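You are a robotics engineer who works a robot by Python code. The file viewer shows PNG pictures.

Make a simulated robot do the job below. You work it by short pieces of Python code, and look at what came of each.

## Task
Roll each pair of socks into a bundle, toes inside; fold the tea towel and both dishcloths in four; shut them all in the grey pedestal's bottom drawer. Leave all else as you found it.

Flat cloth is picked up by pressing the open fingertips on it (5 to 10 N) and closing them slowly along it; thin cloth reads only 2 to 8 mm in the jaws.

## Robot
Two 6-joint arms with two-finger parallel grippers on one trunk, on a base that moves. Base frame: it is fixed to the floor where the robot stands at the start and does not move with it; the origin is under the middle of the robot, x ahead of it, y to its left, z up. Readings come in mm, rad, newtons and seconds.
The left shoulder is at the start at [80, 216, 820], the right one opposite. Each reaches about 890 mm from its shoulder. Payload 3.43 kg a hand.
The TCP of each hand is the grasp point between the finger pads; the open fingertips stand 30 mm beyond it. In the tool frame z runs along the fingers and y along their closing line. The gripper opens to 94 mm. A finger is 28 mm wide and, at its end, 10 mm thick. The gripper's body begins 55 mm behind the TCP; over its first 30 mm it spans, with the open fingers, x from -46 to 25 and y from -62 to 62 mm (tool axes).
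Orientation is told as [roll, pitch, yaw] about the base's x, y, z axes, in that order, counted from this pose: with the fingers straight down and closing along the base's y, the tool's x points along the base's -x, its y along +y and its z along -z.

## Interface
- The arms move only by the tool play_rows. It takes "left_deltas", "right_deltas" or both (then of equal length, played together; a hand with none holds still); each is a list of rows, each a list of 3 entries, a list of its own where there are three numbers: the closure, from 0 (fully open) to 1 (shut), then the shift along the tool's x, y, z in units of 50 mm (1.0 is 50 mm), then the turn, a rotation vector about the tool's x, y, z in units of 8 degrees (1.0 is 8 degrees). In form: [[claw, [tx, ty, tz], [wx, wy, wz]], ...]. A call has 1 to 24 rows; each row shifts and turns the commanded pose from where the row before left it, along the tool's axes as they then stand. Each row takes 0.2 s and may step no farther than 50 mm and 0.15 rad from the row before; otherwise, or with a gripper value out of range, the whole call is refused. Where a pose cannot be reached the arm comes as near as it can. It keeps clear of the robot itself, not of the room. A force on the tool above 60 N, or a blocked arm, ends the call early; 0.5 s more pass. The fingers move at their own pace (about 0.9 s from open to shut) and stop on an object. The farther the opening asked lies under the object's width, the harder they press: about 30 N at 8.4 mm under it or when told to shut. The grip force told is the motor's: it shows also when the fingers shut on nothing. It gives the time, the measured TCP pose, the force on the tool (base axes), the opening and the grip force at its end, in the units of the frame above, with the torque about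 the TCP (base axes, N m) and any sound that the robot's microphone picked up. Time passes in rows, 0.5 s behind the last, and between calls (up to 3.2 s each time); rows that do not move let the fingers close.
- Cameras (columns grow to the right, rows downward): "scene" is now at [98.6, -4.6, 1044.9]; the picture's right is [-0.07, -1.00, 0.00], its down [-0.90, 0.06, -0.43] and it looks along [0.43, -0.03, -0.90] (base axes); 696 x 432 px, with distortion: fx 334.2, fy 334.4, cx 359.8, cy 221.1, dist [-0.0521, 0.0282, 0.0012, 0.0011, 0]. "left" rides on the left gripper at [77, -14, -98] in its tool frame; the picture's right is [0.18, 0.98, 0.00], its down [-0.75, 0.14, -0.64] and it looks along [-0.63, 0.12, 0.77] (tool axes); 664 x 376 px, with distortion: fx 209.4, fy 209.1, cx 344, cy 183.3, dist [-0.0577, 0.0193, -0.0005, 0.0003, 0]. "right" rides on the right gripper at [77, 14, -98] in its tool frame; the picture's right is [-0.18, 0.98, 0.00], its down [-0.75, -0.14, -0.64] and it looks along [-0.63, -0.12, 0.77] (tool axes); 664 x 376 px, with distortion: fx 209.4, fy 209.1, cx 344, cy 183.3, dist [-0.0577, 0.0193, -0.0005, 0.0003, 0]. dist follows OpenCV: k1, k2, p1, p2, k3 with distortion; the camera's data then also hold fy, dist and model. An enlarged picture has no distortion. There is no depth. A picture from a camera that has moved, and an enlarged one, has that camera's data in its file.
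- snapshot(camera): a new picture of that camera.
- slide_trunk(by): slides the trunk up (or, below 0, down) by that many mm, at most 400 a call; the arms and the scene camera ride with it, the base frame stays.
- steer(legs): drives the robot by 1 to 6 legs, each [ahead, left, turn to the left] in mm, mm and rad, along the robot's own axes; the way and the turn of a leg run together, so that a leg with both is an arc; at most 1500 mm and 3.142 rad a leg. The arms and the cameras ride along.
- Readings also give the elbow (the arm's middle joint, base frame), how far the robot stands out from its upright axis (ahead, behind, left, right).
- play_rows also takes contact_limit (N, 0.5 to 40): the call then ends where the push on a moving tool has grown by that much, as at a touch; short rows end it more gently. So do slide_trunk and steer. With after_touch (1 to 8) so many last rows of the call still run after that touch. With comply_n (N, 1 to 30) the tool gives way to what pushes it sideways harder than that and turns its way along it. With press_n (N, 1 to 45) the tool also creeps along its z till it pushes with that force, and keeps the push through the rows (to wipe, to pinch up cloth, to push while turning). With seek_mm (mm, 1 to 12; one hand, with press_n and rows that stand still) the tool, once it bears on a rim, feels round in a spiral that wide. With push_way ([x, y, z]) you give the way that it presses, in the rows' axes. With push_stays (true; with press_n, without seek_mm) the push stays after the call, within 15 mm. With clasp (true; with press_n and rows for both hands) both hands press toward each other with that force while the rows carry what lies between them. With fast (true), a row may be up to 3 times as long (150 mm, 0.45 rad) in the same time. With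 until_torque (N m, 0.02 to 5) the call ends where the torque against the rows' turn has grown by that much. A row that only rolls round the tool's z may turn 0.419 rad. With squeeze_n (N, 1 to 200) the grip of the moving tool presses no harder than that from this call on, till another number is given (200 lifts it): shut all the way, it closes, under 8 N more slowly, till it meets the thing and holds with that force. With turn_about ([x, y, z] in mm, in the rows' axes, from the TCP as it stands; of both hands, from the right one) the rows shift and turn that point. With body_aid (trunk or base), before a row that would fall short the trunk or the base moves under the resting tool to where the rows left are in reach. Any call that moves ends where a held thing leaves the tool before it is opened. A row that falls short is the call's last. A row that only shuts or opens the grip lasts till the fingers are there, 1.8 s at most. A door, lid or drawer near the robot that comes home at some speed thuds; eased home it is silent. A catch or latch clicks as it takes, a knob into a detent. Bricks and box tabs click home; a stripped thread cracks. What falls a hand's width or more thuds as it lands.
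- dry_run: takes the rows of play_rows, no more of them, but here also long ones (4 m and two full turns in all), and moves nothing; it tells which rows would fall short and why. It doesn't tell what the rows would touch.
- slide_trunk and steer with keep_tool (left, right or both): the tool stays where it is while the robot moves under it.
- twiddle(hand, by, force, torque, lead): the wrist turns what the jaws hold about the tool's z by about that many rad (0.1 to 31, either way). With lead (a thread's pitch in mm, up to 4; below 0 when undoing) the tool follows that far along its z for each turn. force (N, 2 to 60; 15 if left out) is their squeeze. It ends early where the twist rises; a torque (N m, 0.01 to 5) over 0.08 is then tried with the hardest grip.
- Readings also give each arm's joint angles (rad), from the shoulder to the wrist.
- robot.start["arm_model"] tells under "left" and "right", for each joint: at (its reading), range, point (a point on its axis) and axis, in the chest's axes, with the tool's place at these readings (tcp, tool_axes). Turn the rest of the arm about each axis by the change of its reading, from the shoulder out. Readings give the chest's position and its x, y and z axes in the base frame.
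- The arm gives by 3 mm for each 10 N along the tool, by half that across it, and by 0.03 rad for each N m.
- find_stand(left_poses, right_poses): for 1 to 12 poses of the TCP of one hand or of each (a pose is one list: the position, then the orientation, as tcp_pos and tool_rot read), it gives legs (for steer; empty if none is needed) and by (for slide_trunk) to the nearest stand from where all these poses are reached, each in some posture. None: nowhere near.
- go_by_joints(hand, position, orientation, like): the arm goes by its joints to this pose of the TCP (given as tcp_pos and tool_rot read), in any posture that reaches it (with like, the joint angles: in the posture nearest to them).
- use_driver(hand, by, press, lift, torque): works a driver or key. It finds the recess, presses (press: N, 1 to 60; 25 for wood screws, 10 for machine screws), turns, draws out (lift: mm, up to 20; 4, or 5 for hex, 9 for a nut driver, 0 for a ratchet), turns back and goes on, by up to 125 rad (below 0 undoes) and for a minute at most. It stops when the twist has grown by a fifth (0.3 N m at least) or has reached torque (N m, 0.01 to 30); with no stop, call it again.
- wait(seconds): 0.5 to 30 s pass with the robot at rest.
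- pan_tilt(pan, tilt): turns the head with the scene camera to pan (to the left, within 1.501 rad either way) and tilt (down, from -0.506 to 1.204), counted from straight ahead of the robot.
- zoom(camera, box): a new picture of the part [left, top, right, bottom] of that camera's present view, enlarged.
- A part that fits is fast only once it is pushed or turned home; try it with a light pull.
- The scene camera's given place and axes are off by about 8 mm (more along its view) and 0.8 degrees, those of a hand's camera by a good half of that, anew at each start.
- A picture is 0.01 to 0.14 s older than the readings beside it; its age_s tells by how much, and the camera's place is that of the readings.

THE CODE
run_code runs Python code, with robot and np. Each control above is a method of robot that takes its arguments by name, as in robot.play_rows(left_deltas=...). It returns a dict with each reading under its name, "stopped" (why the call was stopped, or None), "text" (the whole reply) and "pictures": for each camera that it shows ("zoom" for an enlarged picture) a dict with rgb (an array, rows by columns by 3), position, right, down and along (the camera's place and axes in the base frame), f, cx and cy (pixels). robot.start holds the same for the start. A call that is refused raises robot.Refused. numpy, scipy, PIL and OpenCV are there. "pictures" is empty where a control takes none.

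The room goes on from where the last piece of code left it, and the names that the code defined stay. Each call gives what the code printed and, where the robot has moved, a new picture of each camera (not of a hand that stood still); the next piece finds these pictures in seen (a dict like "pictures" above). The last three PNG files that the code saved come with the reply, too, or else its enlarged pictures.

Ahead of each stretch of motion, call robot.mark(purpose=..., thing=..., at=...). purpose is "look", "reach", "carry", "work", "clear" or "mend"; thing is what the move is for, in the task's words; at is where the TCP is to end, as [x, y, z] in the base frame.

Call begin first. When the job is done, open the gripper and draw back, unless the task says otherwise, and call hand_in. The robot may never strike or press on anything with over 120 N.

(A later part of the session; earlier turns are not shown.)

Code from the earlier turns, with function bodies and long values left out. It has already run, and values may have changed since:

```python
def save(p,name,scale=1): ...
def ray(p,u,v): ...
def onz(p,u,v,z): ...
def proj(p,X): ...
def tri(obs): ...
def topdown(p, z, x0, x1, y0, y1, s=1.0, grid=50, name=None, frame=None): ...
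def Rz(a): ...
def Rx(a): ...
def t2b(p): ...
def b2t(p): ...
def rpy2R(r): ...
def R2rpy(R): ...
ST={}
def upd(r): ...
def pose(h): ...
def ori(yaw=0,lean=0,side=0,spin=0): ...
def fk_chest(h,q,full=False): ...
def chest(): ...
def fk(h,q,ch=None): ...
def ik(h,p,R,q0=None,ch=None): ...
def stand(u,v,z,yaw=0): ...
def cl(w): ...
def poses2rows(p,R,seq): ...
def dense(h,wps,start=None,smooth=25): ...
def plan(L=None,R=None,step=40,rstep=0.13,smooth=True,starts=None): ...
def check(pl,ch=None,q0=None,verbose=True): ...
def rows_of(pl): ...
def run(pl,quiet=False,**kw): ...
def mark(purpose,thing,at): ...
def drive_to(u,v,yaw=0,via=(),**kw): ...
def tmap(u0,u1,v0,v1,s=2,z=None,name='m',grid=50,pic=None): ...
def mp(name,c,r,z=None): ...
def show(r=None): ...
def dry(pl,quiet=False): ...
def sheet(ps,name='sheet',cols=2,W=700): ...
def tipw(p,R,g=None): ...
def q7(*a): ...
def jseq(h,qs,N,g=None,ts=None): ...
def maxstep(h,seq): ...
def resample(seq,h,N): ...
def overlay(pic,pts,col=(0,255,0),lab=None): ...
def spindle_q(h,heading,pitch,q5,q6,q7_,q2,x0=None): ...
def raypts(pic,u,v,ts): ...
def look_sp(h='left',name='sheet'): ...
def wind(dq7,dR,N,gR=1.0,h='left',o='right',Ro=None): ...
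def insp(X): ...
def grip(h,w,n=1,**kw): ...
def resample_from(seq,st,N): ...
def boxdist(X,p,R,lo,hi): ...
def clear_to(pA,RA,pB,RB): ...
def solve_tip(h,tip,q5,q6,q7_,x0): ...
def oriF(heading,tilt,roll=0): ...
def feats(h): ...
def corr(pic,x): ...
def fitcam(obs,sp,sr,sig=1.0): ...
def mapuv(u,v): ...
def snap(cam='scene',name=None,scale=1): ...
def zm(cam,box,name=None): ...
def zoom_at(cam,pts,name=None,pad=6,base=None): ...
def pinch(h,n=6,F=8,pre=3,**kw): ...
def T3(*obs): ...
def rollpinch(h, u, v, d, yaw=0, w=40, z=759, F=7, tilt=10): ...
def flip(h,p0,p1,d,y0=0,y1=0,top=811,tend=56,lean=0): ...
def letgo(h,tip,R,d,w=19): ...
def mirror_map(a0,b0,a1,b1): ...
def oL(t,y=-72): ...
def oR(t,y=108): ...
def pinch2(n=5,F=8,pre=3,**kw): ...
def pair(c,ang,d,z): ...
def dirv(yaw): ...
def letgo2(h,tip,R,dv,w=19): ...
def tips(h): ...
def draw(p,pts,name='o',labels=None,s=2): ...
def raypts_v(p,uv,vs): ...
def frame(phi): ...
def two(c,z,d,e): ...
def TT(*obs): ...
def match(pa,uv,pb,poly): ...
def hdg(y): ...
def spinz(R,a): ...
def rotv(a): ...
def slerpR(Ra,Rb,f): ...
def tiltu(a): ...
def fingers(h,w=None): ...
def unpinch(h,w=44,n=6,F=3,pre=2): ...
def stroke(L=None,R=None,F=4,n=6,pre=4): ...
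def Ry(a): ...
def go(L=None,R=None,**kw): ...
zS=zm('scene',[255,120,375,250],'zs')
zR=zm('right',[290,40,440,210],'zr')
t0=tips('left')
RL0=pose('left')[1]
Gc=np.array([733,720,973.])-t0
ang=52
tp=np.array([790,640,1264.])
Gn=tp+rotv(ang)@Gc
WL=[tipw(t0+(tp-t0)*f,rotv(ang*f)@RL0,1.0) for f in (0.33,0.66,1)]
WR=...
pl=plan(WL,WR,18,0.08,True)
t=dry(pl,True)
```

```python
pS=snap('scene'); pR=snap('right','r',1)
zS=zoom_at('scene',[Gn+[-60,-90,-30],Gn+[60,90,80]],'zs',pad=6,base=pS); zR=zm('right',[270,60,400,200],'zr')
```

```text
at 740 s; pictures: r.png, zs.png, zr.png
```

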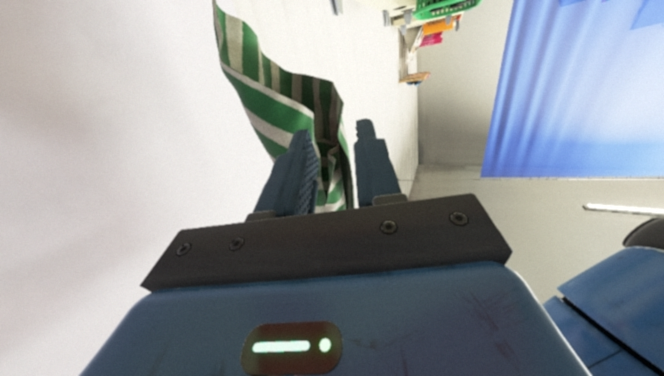

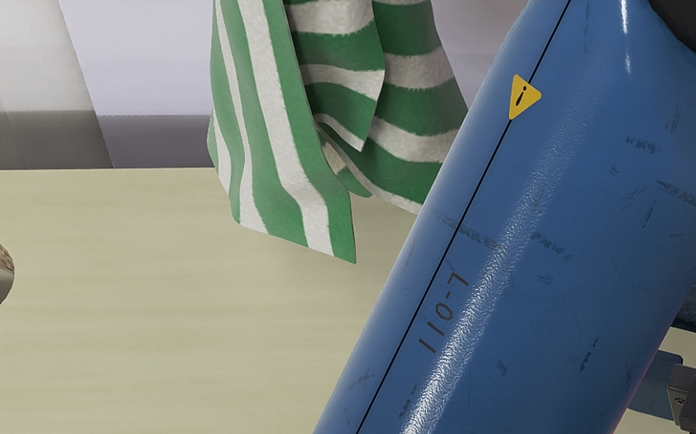

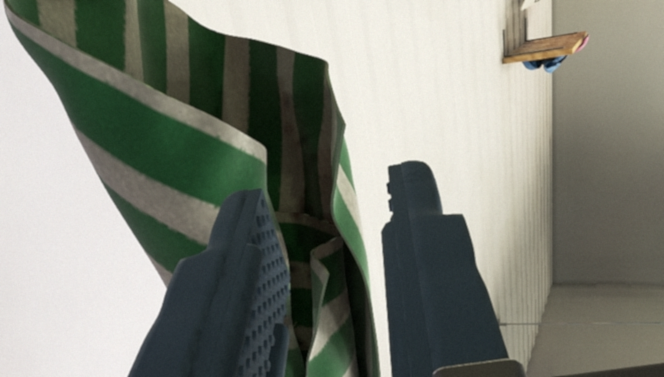

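```python
G2=TT((zS,355,263),(zR,345,123)); print(G2, TT((zS,240,225),(zR,327,62)))
pe=[(345,123),(338,105),(330,80),(327,62)]
for q in [(330,256),(305,247),(270,236)]:
    m=match(zS,q,zR,pe); print(q,m[0].round(0),round(m[1],1))
pe=[(345,123),(340,150),(333,180),(332,215),(345,245),(365,300)]
for q in [(353,230),(349,195),(325,160),(308,100)]:
    m=match(zS,q,zR,pe); print('side',q,m[0].round(0),round(m[1],1))
zR2=zm('right',[270,60,400,200],'zr2'); print(np.abs(zR2['rgb'].astype(float)-zR['rgb']).mean())
```

```text
(array([738.336, 628.934, 970.757]), 1.4) (array([770.776, 684.468, 952.978]), 1.1)
(330, 256) [750. 642. 956.] 0.0
(305, 247) [756. 654. 955.] 0.0
(270, 236) [764. 671. 952.] 0.4
side (353, 230) [746. 630. 984.] 0.1
side (349, 195) [ 753.  630. 1001.] 0.1
side (325, 160) [ 757.  639. 1022.] 0.0
side (308, 100) [ 758.  644. 1059.] 3.5
7.62955801987792
at 740 s; pictures: zr2.png
```

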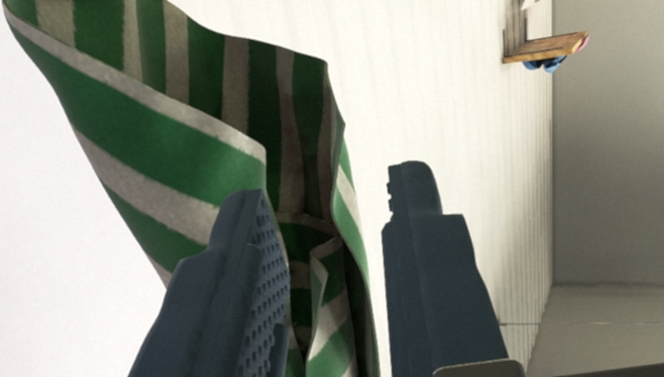

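```python
Rg=ori(62,78,0); zg=Rg[:,2]; tg=np.array([751,644.5,976.])
WR=[tipw(tg-60*zg,Rg,cl(30)),tipw(tg-30*zg,Rg,cl(30)),tipw(tg,Rg,cl(30))]
mark('reach','tea towel, second corner',list(tg))
r=go(None,WR,step=16,rstep=0.1)
zR=zm('right',[280,80,400,200],'zr'); zS=zoom_at('scene',[tg+[-40,-50,-30],tg+[40,60,40]],'zs',pad=6)
```

```text
left p [ 768.2  622.8 1272.8] z [ 0.75  0.59 -0.31] y [-0.62  0.79  0.  ] F [-1.3  2.5 -1.2] w 10.3 g 28.4 q [-0.66  0.41  1.92 -1.18 -1.62  0.78]
right p [738.  618.4 982.7] z [ 0.46  0.87 -0.2 ] y [-0.88  0.47  0.  ] F [-0.5 -1.8 -1. ] w 30.0 g 0.1 q [-0.27  0.12  1.31  1.43 -0.81 -1.58]
t 742.2 chest [ 192.  556. 1463.] hd -0.006
at 742 s; pictures: scene, right, zr.png, zs.png
```

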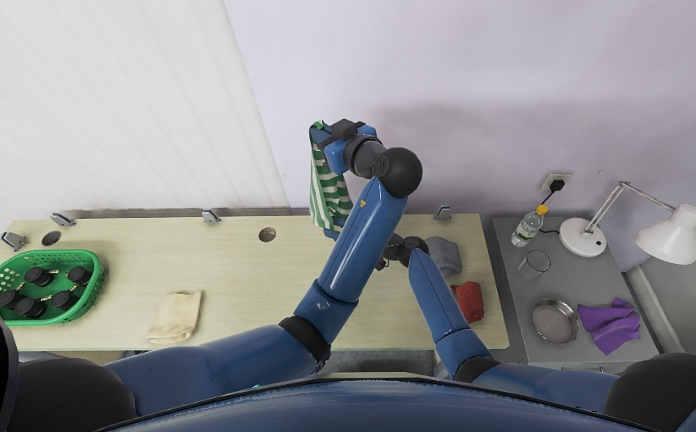

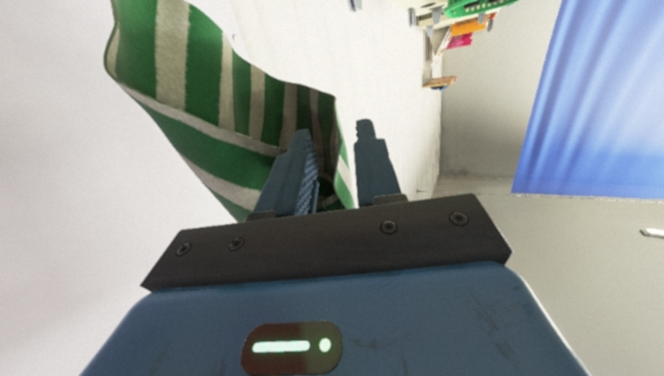

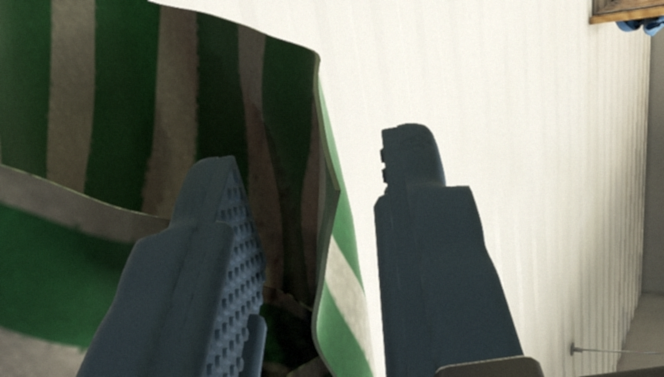

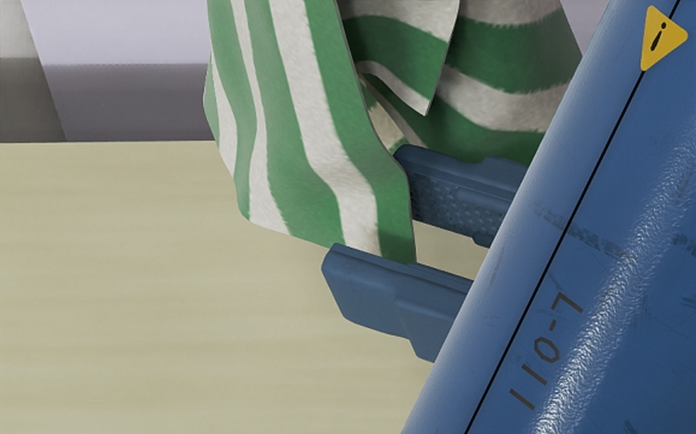

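```python
grip('right',0)
RL0=pose('left')[1]; RR0=pose('right')[1]
RL1=ori(-90,0,54); RR1=ori(90,0,-54)
WL=[];WR=[]
for f,c,a,d in [(0.25,(772,622,1125),22,282),(0.5,(770,602,1135),46,280),(0.75,(765,580,1145),69,278),(1,(760,560,1150),90,276)]:
    e=np.array([0.1*(1-f),np.sin(np.radians(a)),np.cos(np.radians(a))]); e/=np.linalg.norm(e); c=np.array(c,float)
    WL.append(tipw(c+e*d/2,slerpR(RL0,RL1,f),1.0)); WR.append(tipw(c-e*d/2,slerpR(RR0,RR1,f),1.0))
pl=plan(WL,WR,24,0.11,True); t=dry(pl,True); print(t); check(pl)
if 'short' not in t and ST['right_grip_width']>0.6:
    mark('work','tea towel, spread by two corners',list(WR[-1][0]))
    r=go(WL,WR,step=24,rstep=0.11)
```

```text
right w 1.9 g 29.9
every row is in reach
left 18 rows; max err 0.0 at 8 min [-0.64  0.02  1.97 -1.15 -1.57 -1.39] max [-0.23  0.37  2.32 -0.2  -1.29  0.67] end [-0.23  0.03  2.28 -0.2  -1.38 -1.39]
right 18 rows; max err 0.0 at 0 min [-0.28 -0.01  1.39 -0.22 -1.39 -1.51] max [-0.13  0.09  2.27  1.3  -0.82 -1.25] end [-0.28  0.04  2.27 -0.22 -1.39 -1.37]
left p [ 735.6  698.2 1167.5] z [ 0.81 -0.   -0.59] y [ 0.59 -0.    0.81] F [-0.9  1.7  2.1] w 10.9 g 29.2 q [-0.23  0.02  2.29 -0.2  -1.39 -1.4 ]
right p [ 735.7  422.  1168.3] z [ 0.81 -0.   -0.59] y [-0.59 -0.   -0.81] F [-1.1 -0.8 -0.1] w 1.9 g 30.2 q [-0.28  0.04  2.27 -0.23 -1.39 -1.37]
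t 747.2 chest [ 191.  556. 1463.] hd -0.006
at 747 s; pictures: scene, right, left
```

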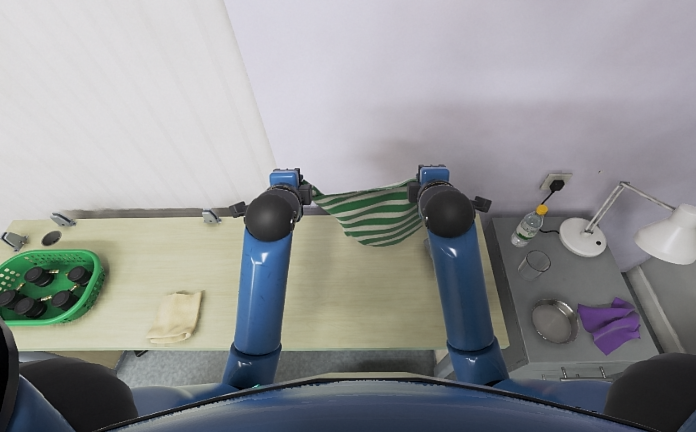

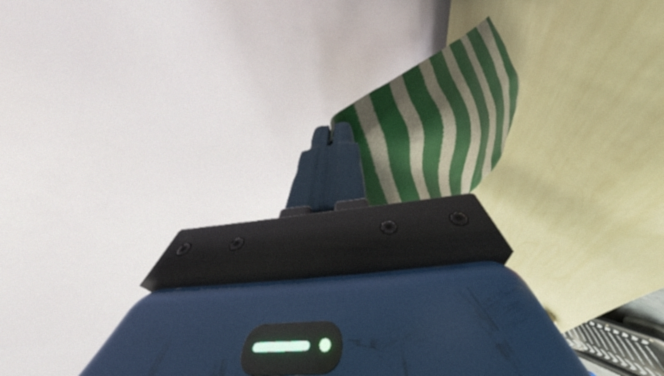

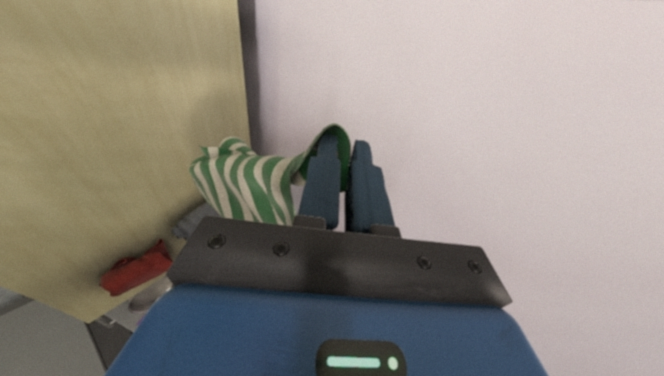

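```python
zS=zm('scene',[280,160,440,260],'zs'); zL=zm('left',[170,100,400,235],'zl'); zR=zm('right',[310,0,550,215],'zr')
```

```text
at 749 s; pictures: zs.png, zl.png, zr.png
```

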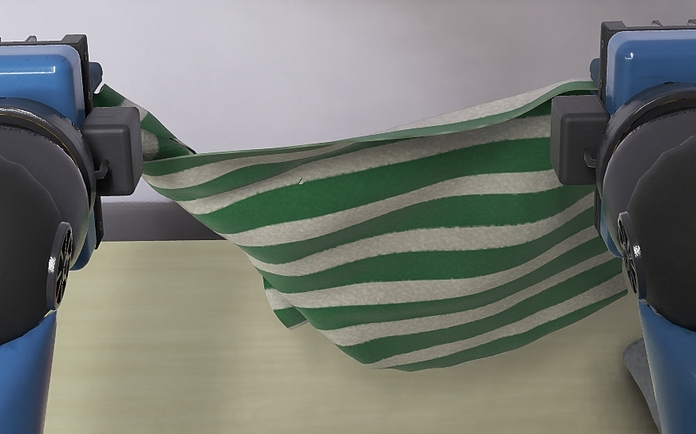

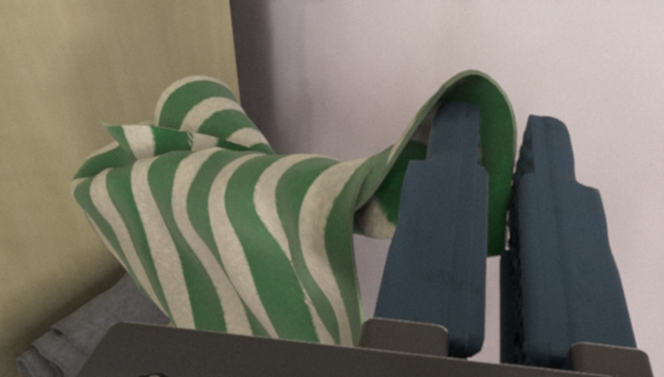

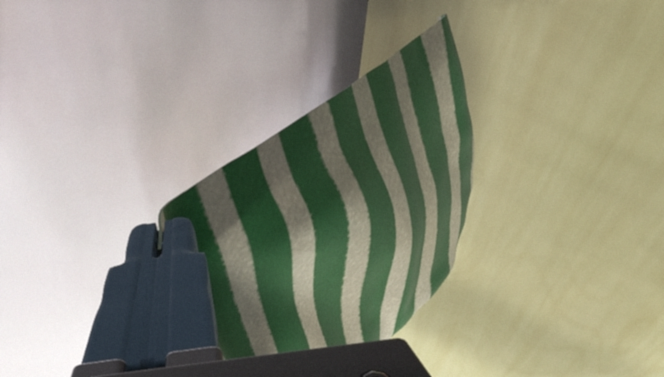

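```python
RL0=pose('left')[1]; RR0=pose('right')[1]
RL1=ori(-62,80,0); RR1=ori(90,0,-70)
WL=[];WR=[]
for f,c,a,d in [(0.33,(765,565,1155),114,274),(0.66,(772,572,1160),138,272),(1,(778,575,1165),160,270)]:
    e=np.array([-0.08*f,np.sin(np.radians(a)),np.cos(np.radians(a))]); e/=np.linalg.norm(e); c=np.array(c,float)
    WL.append(tipw(c+e*d/2,slerpR(RL0,RL1,f),1.0)); WR.append(tipw(c-e*d/2,slerpR(RR0,RR1,f),1.0))
print([ (w[0]+30*w[1][:,2]).round() for w in (WL[-1],WR[-1])])
pl=plan(WL,WR,24,0.11,True); t=dry(pl,True); print(t); check(pl)
if 'short' not in t:
    mark('mend','tea towel, twisted left corner',list(WL[-1][0]))
    r=go(WL,WR,step=24,rstep=0.11,quiet=True)
    tL=tips('left')
    r=go([tipw(tL+[0,0,1],RL1,cl(30)),tipw(tL+[-3,6,2],RL1,cl(34)),tipw(tL-45*hdg(-62)+[0,0,-5],RL1,cl(34)),tipw([715,725,960],ori(-62,80,0),cl(30))],None,step=22,smooth=False)
```

```text
[array([ 767.,  621., 1039.]), array([ 789.,  529., 1291.])]
every row is in reach
left 14 rows; max err 0.0 at 13 min [-0.18  0.    1.51 -0.07 -1.37 -1.47] max [ 0.16  0.09  2.27  1.37 -1.23 -1.36] end [ 0.15  0.09  1.51  1.37 -1.23 -1.47]
right 14 rows; max err 0.0 at 10 min [-0.57  0.06  2.24 -0.54 -1.47 -1.37] max [-0.29  0.31  2.32 -0.24 -1.4  -1.26] end [-0.57  0.31  2.24 -0.54 -1.41 -1.26]
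left p [702.4 751.3 964.5] z [ 0.46 -0.87 -0.17] y [ 0.88  0.47 -0.  ] F [-2.4  2.1 -0.5] w 29.8 g 0.1 q [ 0.45  0.09  1.26  1.41 -1.49 -1.78]
right p [ 760.3  528.7 1301.8] z [ 0.94  0.   -0.34] y [-0.34  0.   -0.94] F [-1.2 -3.1 -1.1] w 1.9 g 29.7 q [-0.57  0.31  2.24 -0.53 -1.41 -1.26]
t 755.1 chest [ 191.  556. 1463.] hd -0.006
at 755 s; pictures: scene, right, left
```

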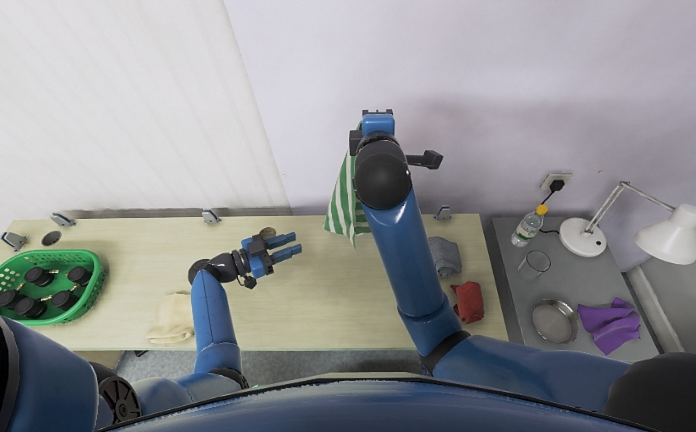

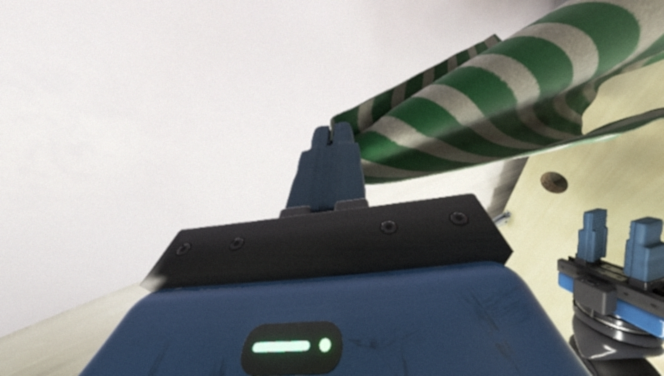

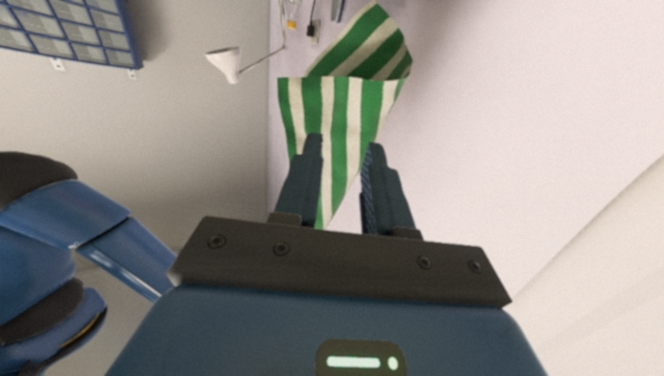

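```python
pS=snap('scene','s',2); pL=snap('left','l',2); pR=snap('right','r',1)
```

```text
at 758 s; pictures: s.png, l.png, r.png
```

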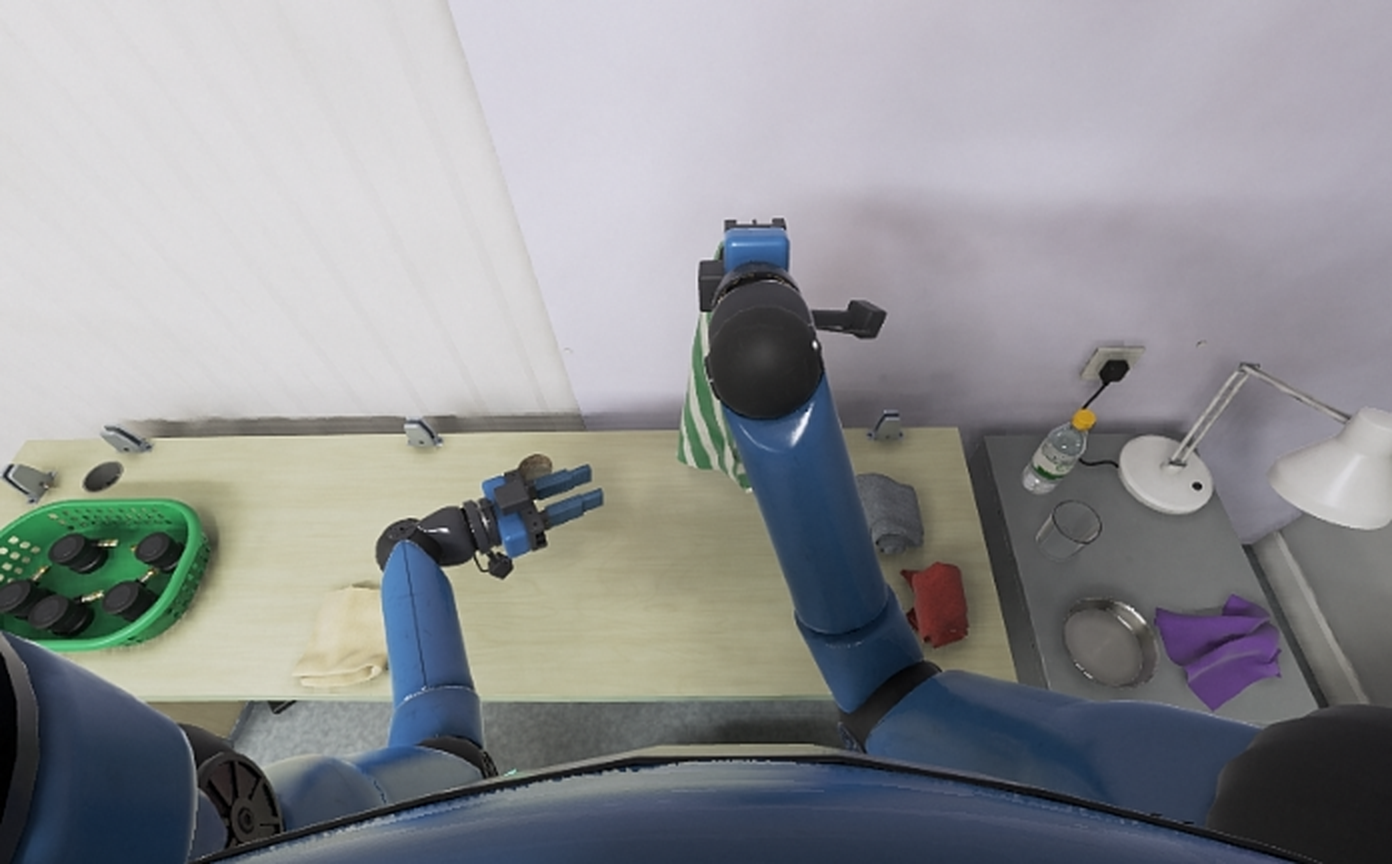

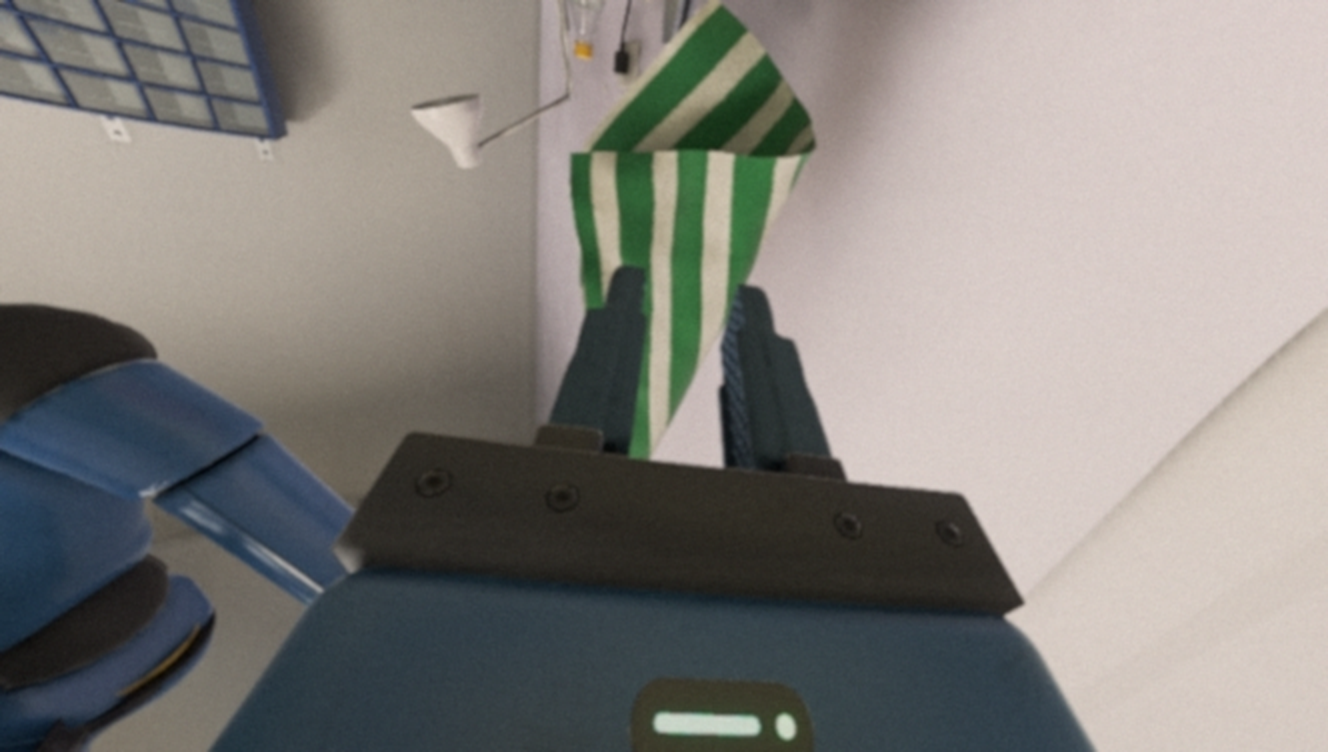

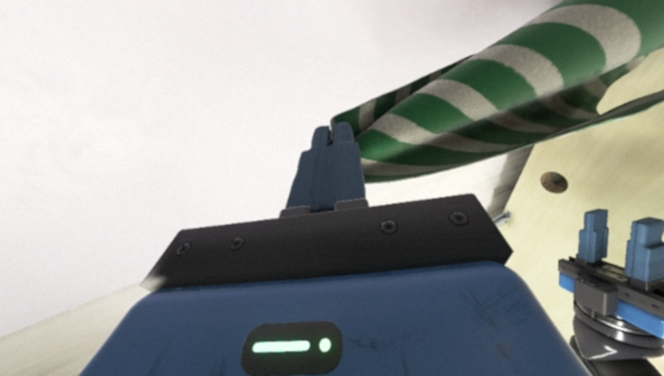

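```python
zS=zm('scene',[330,205,390,255],'zs'); zL=zm('left',[270,0,420,130],'zl')
```

```text
at 762 s; pictures: zs.png, zl.png
```

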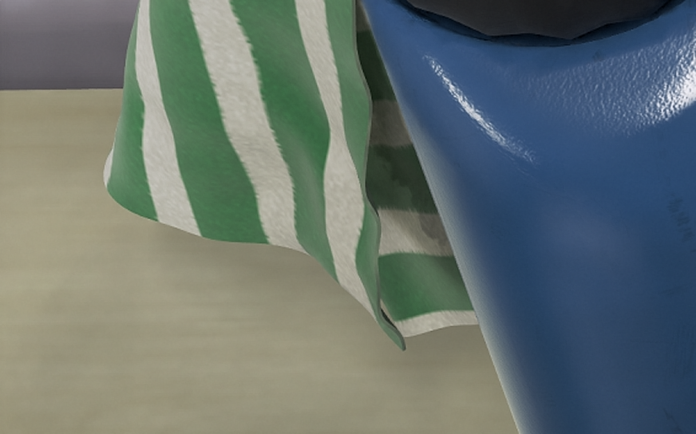

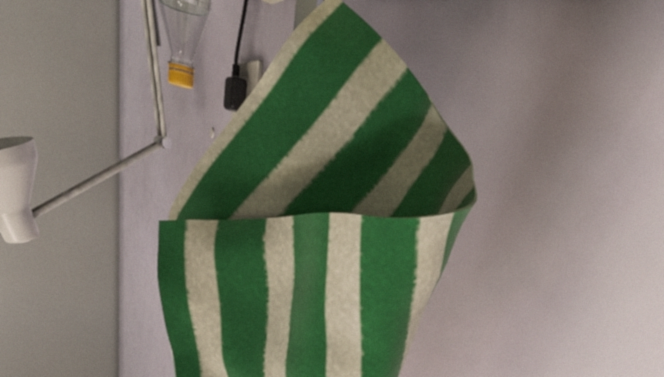

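```python
for a,b in [((404,350),(159,221)),((376,316),(186,220)),((338,282),(217,220)),((305,252),(266,219)),((270,244),(293,215)),((201,237),(329,212)),((158,222),(361,214)),((108,190),(418,217))]:
    X=TT((zS,*a),(zL,*b)); print(X[0].round(),X[1])
print(tips('right'))
```

```text
[720. 547. 929.] 1.6
[731. 555. 927.] 0.2
[743. 566. 925.] 1.8
[760. 577. 920.] 0.0
[766. 588. 915.] 0.6
[771. 610. 911.] 0.1
[778. 624. 910.] 0.3
[793. 641. 907.] 0.3
[ 788.514  528.766 1291.491]
at 762 s; pictures: none, as the robot has not moved
```

```python
Rg=ori(4,68,0); zg=Rg[:,2]; tg=np.array([738.5,555,936.])
WL=[tipw([685,665,948],ori(-45,56,0),cl(34)),tipw([668,595,945],ori(-20,50,0),cl(36)),tipw(tg-52*zg+[0,0,-4],Rg,cl(38))]
pl=plan(WL,None,24,0.11,True); t=dry(pl,True); print(t); check(pl)
if 'short' not in t:
    mark('reach','tea towel, left corner',list(tg))
    r=go(WL,None,step=24,rstep=0.11)
    zL2=zm('left',[270,40,440,200],'zl'); zS2=zoom_at('scene',[tg+[-70,-60,-30],tg+[60,80,40]],'zs',pad=6)
```

```text
every row is in reach
left 14 rows; max err 0.0 at 7 min [-0.86 -0.3   1.42 -1.15 -1.39 -1.67] max [ 0.41  0.    1.94  1.33 -0.75  1.38] end [-0.86 -0.12  1.62 -1.15 -0.96  1.38]
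left p [661.9 549.  962.6] z [ 0.93  0.06 -0.37] y [-0.06  1.   -0.  ] F [-0.4  0.8  2.4] w 36.9 g 0.1 q [-0.86 -0.12  1.62 -1.16 -0.95  1.39]
right p [ 760.6  528.  1301.7] z [ 0.94  0.   -0.34] y [-0.34  0.   -0.94] F [-0.9 -3.4  0.1] w 1.9 g 29.9 q [-0.57  0.31  2.24 -0.53 -1.41 -1.26]
t 766.4 chest [ 191.  555. 1463.] hd -0.006
at 766 s; pictures: scene, left, zl.png, zs.png
```

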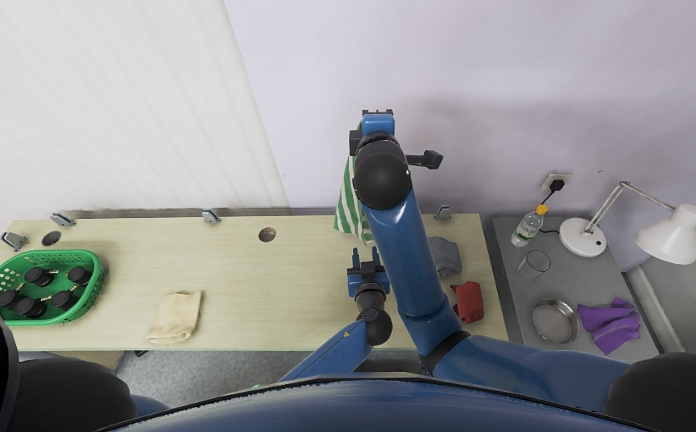

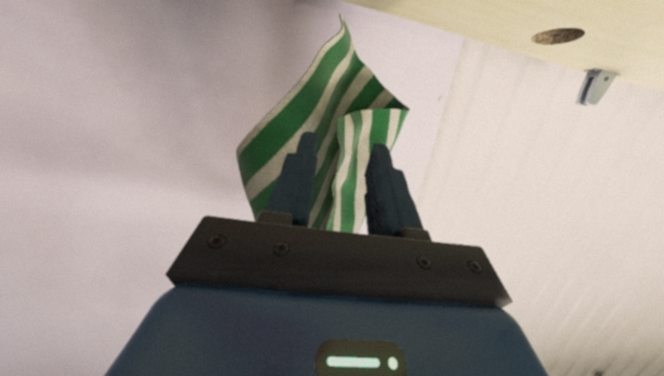

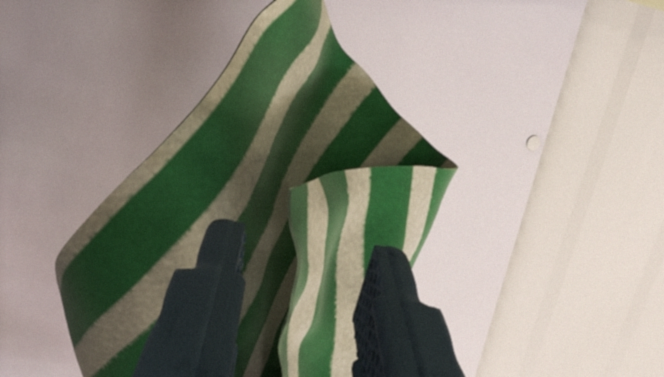

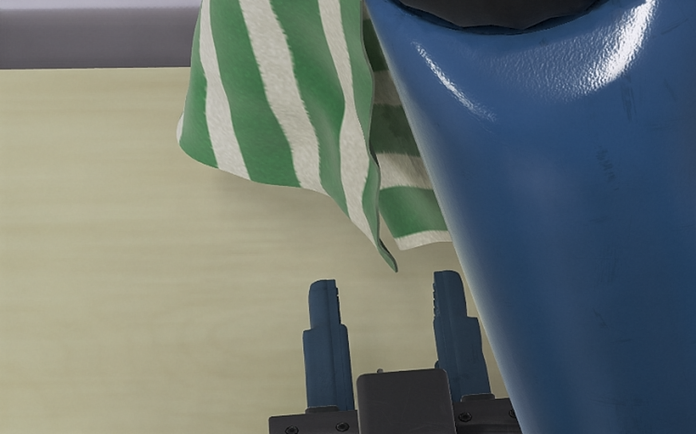

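```python
G1=TT((zS2,397,271),(zL2,289,188)); print(G1)
print(TT((zS2,374,241),(zL2,306,181)))
g=G1[0]; tg=g+20*zg-11*Rg[:,0]+Rg[:,1]*4; print(tg)
if np.linalg.norm(g-[720,547,929])<12:
    r=go([tipw(tg-25*zg,Rg,cl(38)),tipw(tg,Rg,cl(38))],None,step=14,quiet=True)
    zL3=zm('left',[280,80,420,200],'zl'); zS3=zoom_at('scene',[tg+[-60,-50,-20],tg+[40,60,40]],'zs',pad=6)
```

```text
(array([715.452, 545.795, 929.269]), 0.2)
(array([731.668, 554.024, 925.964]), 1.0)
[737.782 551.367 931.976]
at 768 s; pictures: scene, left, zl.png, zs.png
```

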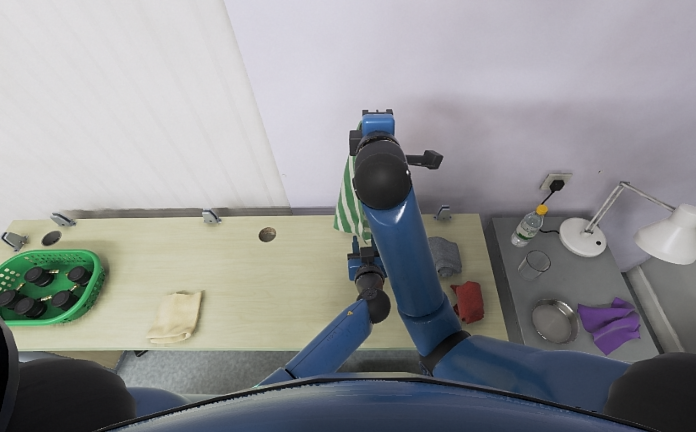

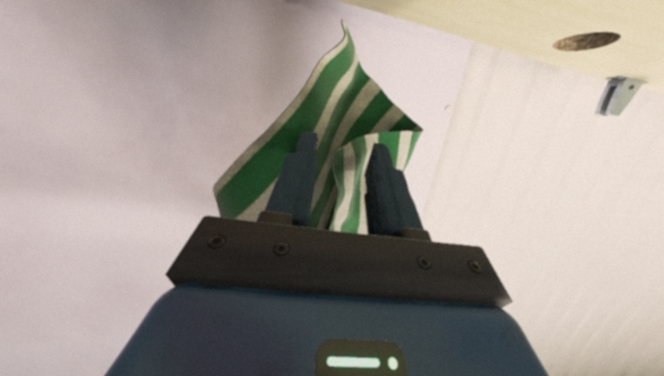

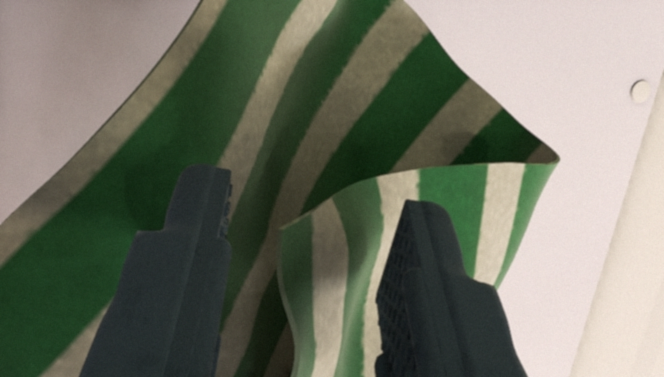

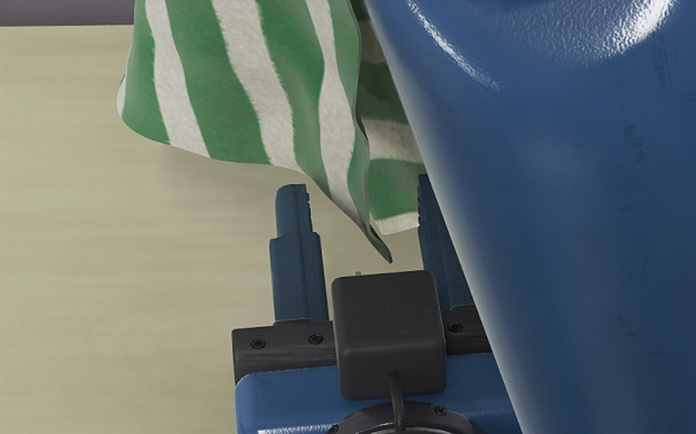

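```python
grip('left',0)
RL0=pose('left')[1]; RR0=pose('right')[1]
RL1=ori(-90,0,36); RR1=ori(90,0,-36)
WL=[];WR=[]
for f,c,a,d,du in [(0.22,(758,560,1120),160,356,-0.16),(0.48,(765,590,1120),137,354,-0.12),(0.75,(780,620,1105),112,352,-0.06),(1,(795,640,1085),90,350,0)]:
    e=np.array([du,np.sin(np.radians(a)),np.cos(np.radians(a))]); e/=np.linalg.norm(e); c=np.array(c,float)
    WL.append(tipw(c+e*d/2,slerpR(RL0,RL1,f),1.0)); WR.append(tipw(c-e*d/2,slerpR(RR0,RR1,f),1.0))
pl=plan(WL,WR,26,0.11,True); t=dry(pl,True); print(t); check(pl)
if 'short' not in t and ST['left_grip_width']>0.6:
    mark('work','tea towel, spread by two corners',list(WL[-1][0]))
    r=go(WL,WR,step=26,rstep=0.11)
```

```text
left w 6.3 g 30.2
every row is in reach
left 16 rows; max err 0.0 at 4 min [-0.69 -0.21  1.55 -1.08 -1.58 -1.66] max [ 0.12  0.2   2.04  0.13 -0.68  1.19] end [ 0.12  0.2   2.01  0.07 -1.58 -1.66]
right 16 rows; max err 0.0 at 0 min [-0.55  0.25  1.93 -0.5  -1.69 -1.37] max [-0.32  0.35  2.28 -0.18 -1.46 -1.29] end [-0.32  0.25  1.93 -0.18 -1.58 -1.32]
left p [ 777.2  815.1 1109.3] z [ 0.59  0.   -0.81] y [ 0.81 -0.    0.59] F [-2.6 -1.   0.9] w 5.7 g 29.8 q [ 0.12  0.2   2.01  0.06 -1.59 -1.66]
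right p [ 777.9  464.6 1109.6] z [ 0.59  0.   -0.81] y [-0.81  0.   -0.59] F [-0.1 -0.5  1.2] w 1.9 g 29.9 q [-0.32  0.26  1.94 -0.18 -1.58 -1.32]
t 772.8 chest [ 192.  556. 1463.] hd -0.006
at 773 s; pictures: scene, right, left
```

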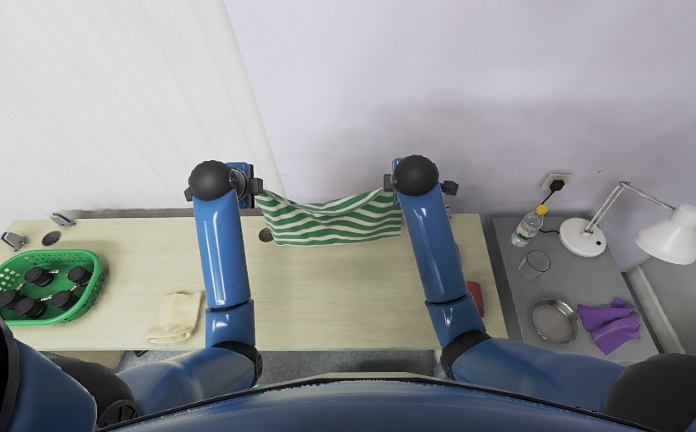

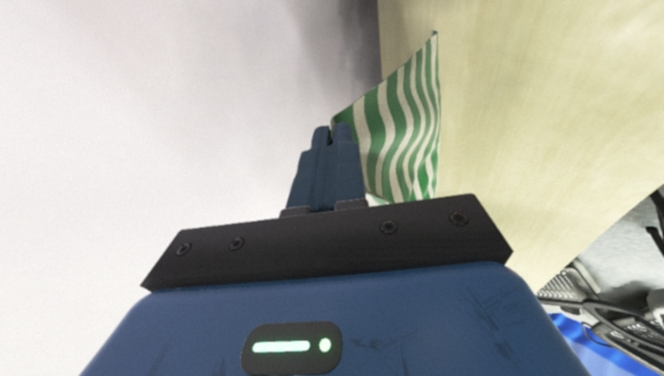

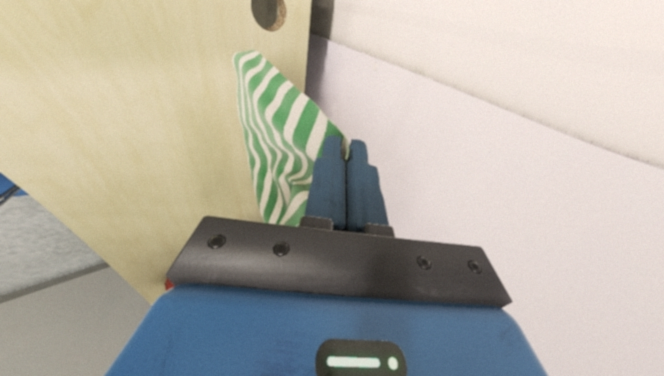

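```python
zS=zm('scene',[240,170,420,260],'zs'); zL=zm('left',[220,35,400,230],'zl'); zR=zm('right',[300,20,460,210],'zr')
```

```text
at 775 s; pictures: zs.png, zl.png, zr.png
```

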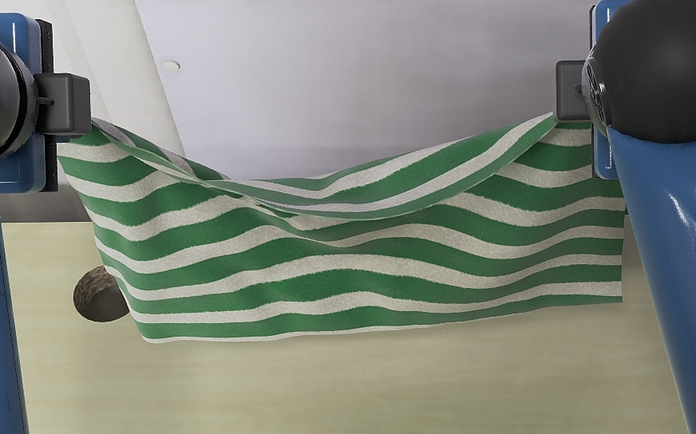

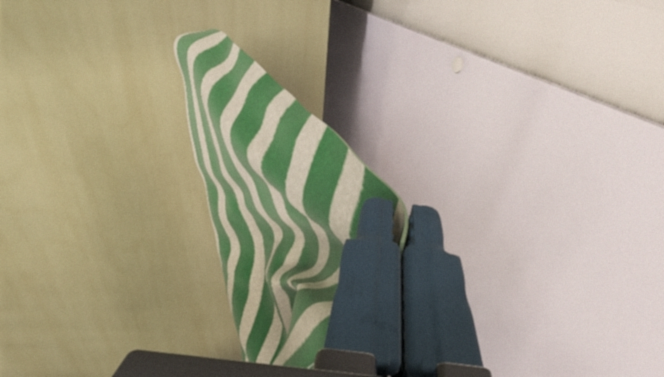

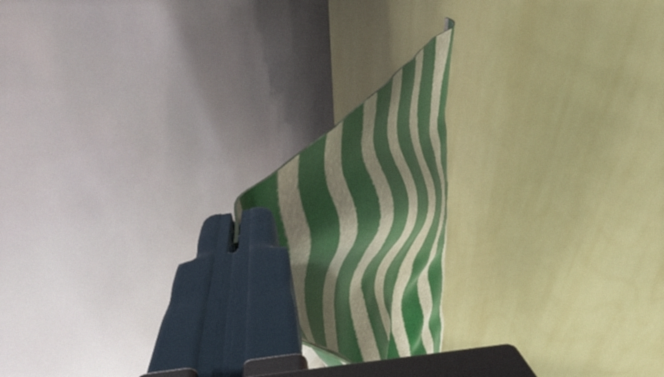

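```python
tL=tips('left'); tR=tips('right')
r=go([tipw(tL+[4,14,0],RL1,1.0)],[tipw(tR+[4,-14,0],RR1,1.0)],step=7)
zS=zm('scene',[240,170,420,260],'zs'); zL=zm('left',[220,35,400,230],'zl'); zR=zm('right',[300,20,460,210],'zr')
```

```text
left p [ 780.5  828.4 1109.5] z [ 0.59  0.   -0.81] y [0.81 0.   0.59] F [-0.8 -1.   1.5] w 5.7 g 30.3 q [ 0.15  0.22  1.99  0.08 -1.58 -1.69]
right p [ 781.8  450.3 1109.9] z [ 0.59  0.   -0.81] y [-0.81  0.   -0.59] F [-0.3 -1.6  0.6] w 1.9 g 30.5 q [-0.28  0.26  1.94 -0.16 -1.58 -1.35]
t 776.1 chest [ 191.  556. 1463.] hd -0.006
at 777 s; pictures: scene, right, left, zs.png, zl.png, zr.png
```

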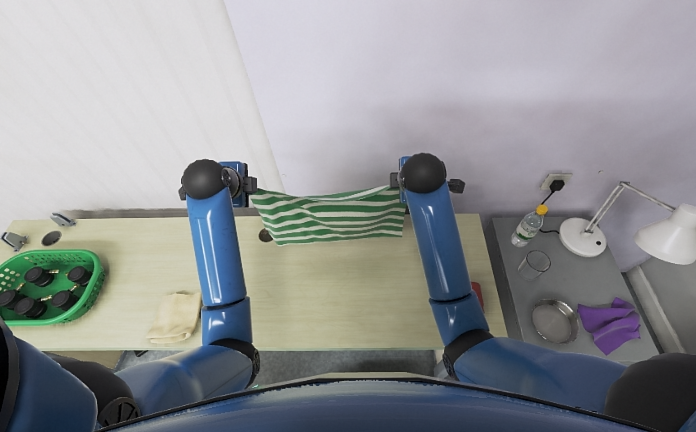

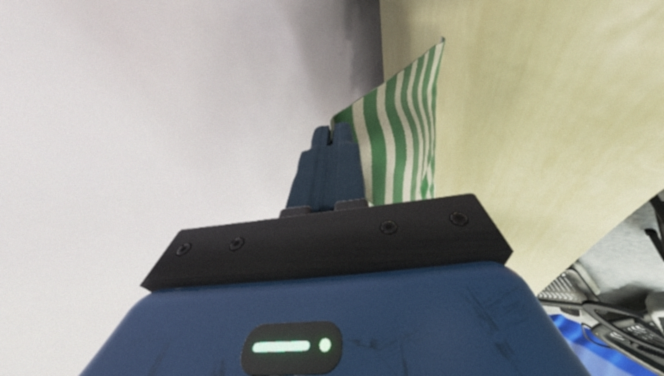

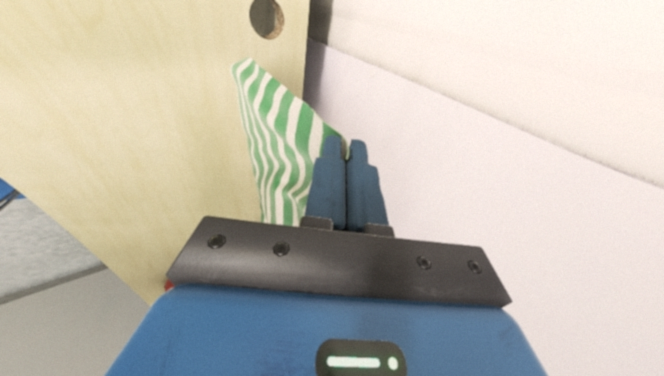

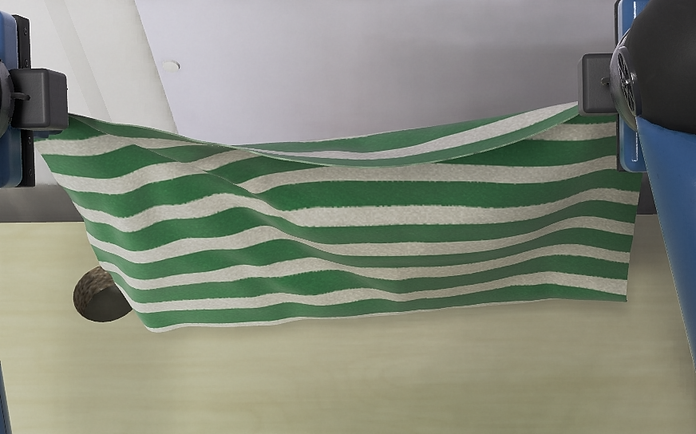

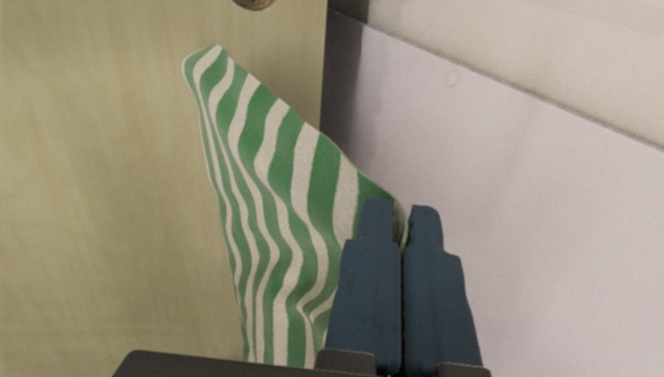

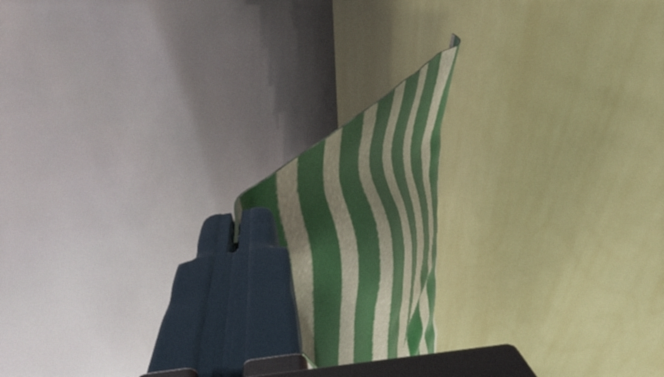

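```python
print(TT((zS,627,301),(zR,458,42)),TT((zS,150,333),(zL,183,66)),tips('left'),tips('right'))
ll=292; ue=822
WL=[];WR=[]
for a,b,t,d in [(-0.03,1.05,34,384),(0.03,0.96,34,387),(0.27,0.81,34,388),(0.56,0.59,35,388),(0.80,0.36,37,388),(0.955,0.16,40,388),(0.99,0.06,42,388)]:
    c=np.array([ue-ll*a,640,750+ll*b])
    WL.append(tipw(c+[0,d/2,0],ori(-90,0,t),1.0)); WR.append(tipw(c-[0,d/2,0],ori(90,0,-t),1.0))
pl=plan(WL,WR,28,0.11,True); t=dry(pl,True); print(t); check(pl)
```

```text
(array([801.266, 436.759, 831.399]), 1.8) (array([789.119, 815.607, 816.218]), 0.5) [ 798.128  828.545 1085.206] [ 799.376  450.371 1085.624]
left hand would fall short: row 14, 15, 16, 17 (row 14: the arm would meet the robot's body; short by 25.0 mm and 0.017 rad; no clear posture reaches the last pose from here; it does with the base 100.0 mm ahead and 0.0 to the left; it does with the tool turned by [0.105, 0.209, 0.122] rad about the base axes; with body_aid the robot looks for a place from which the rows are in reach)
left 17 rows; max err 0.0 at 16 min [ 0.15 -0.51  1.57  0.08 -1.53 -2.67] max [ 0.56  0.25  1.99  0.75 -0.54 -1.69] end [ 0.56 -0.5   1.57  0.75 -0.54 -2.67]
right 17 rows; max err 0.0 at 16 min [-0.79 -0.44  1.53 -0.81 -1.53 -1.35] max [-0.26  0.29  1.95 -0.14 -0.71 -0.26] end [-0.79 -0.43  1.53 -0.81 -0.71 -0.26]
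at 777 s; pictures: scene
```

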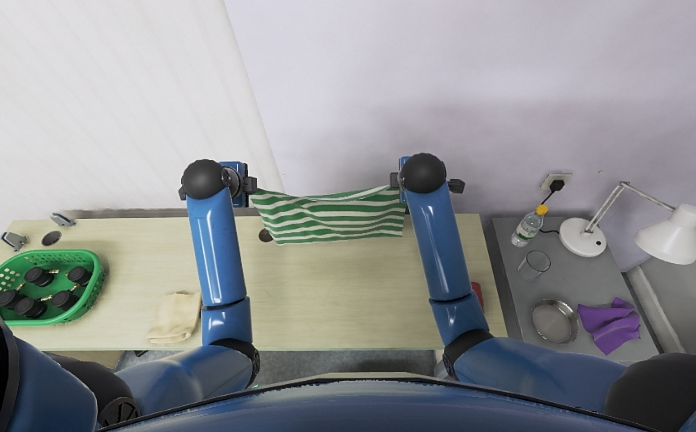

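```python
ll=268; ue=826; vc=606
WL=[];WR=[]
for a,b,t,d in [(-0.03,1.10,34,384),(0.02,0.97,34,387),(0.27,0.82,34,388),(0.56,0.60,35,388),(0.80,0.37,36,388),(0.955,0.17,38,388),(0.995,0.06,40,388)]:
    c=np.array([ue-ll*a,vc,750+ll*b])
    WL.append(tipw(c+[0,d/2,0],ori(-90,0,t),1.0)); WR.append(tipw(c-[0,d/2,0],ori(90,0,-t),1.0))
pl=plan(WL,WR,28,0.11,True); t=dry(pl,True); print(t); check(pl)
if 'short' not in t:
    mark('work','tea towel, lay flat',list(WL[-1][0]))
    r=go(WL,WR,step=28,rstep=0.11)
    pS=snap('scene'); zS=zoom_at('scene',[[520,360,750],[870,860,750],[520,860,750],[870,360,750]],'zs',pad=4,base=pS)
    tmap(520,880,350,860,1.8,pic=zS,name='m')
```

```text
every row is in reach
left 17 rows; max err 0.0 at 16 min [ 0.08 -0.46  1.57  0.04 -1.53 -2.03] max [ 0.22  0.25  1.93  0.33 -0.44 -1.63] end [ 0.22 -0.46  1.57  0.33 -0.44 -2.03]
right 17 rows; max err 0.0 at 16 min [-0.49 -0.42  1.54 -0.59 -1.53 -1.41] max [-0.18  0.28  1.9  -0.1  -0.56 -0.68] end [-0.49 -0.42  1.54 -0.59 -0.56 -0.68]
left p [540.7 799.  789.2] z [ 0.64 -0.01 -0.76] y [0.76 0.   0.64] F [ 0.4 -0.2  3.3] w 5.7 g 30.5 q [ 0.22 -0.46  1.57  0.35 -0.44 -2.06]
right p [539.9 412.1 788.2] z [ 0.64  0.   -0.77] y [-0.77  0.   -0.64] F [-0.  -1.3 -0.6] w 1.9 g 30.0 q [-0.49 -0.42  1.54 -0.58 -0.56 -0.68]
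t 781.5 chest [ 191.  556. 1463.] hd -0.006
at 782 s; pictures: scene, right, left, zs.png, m.png
```

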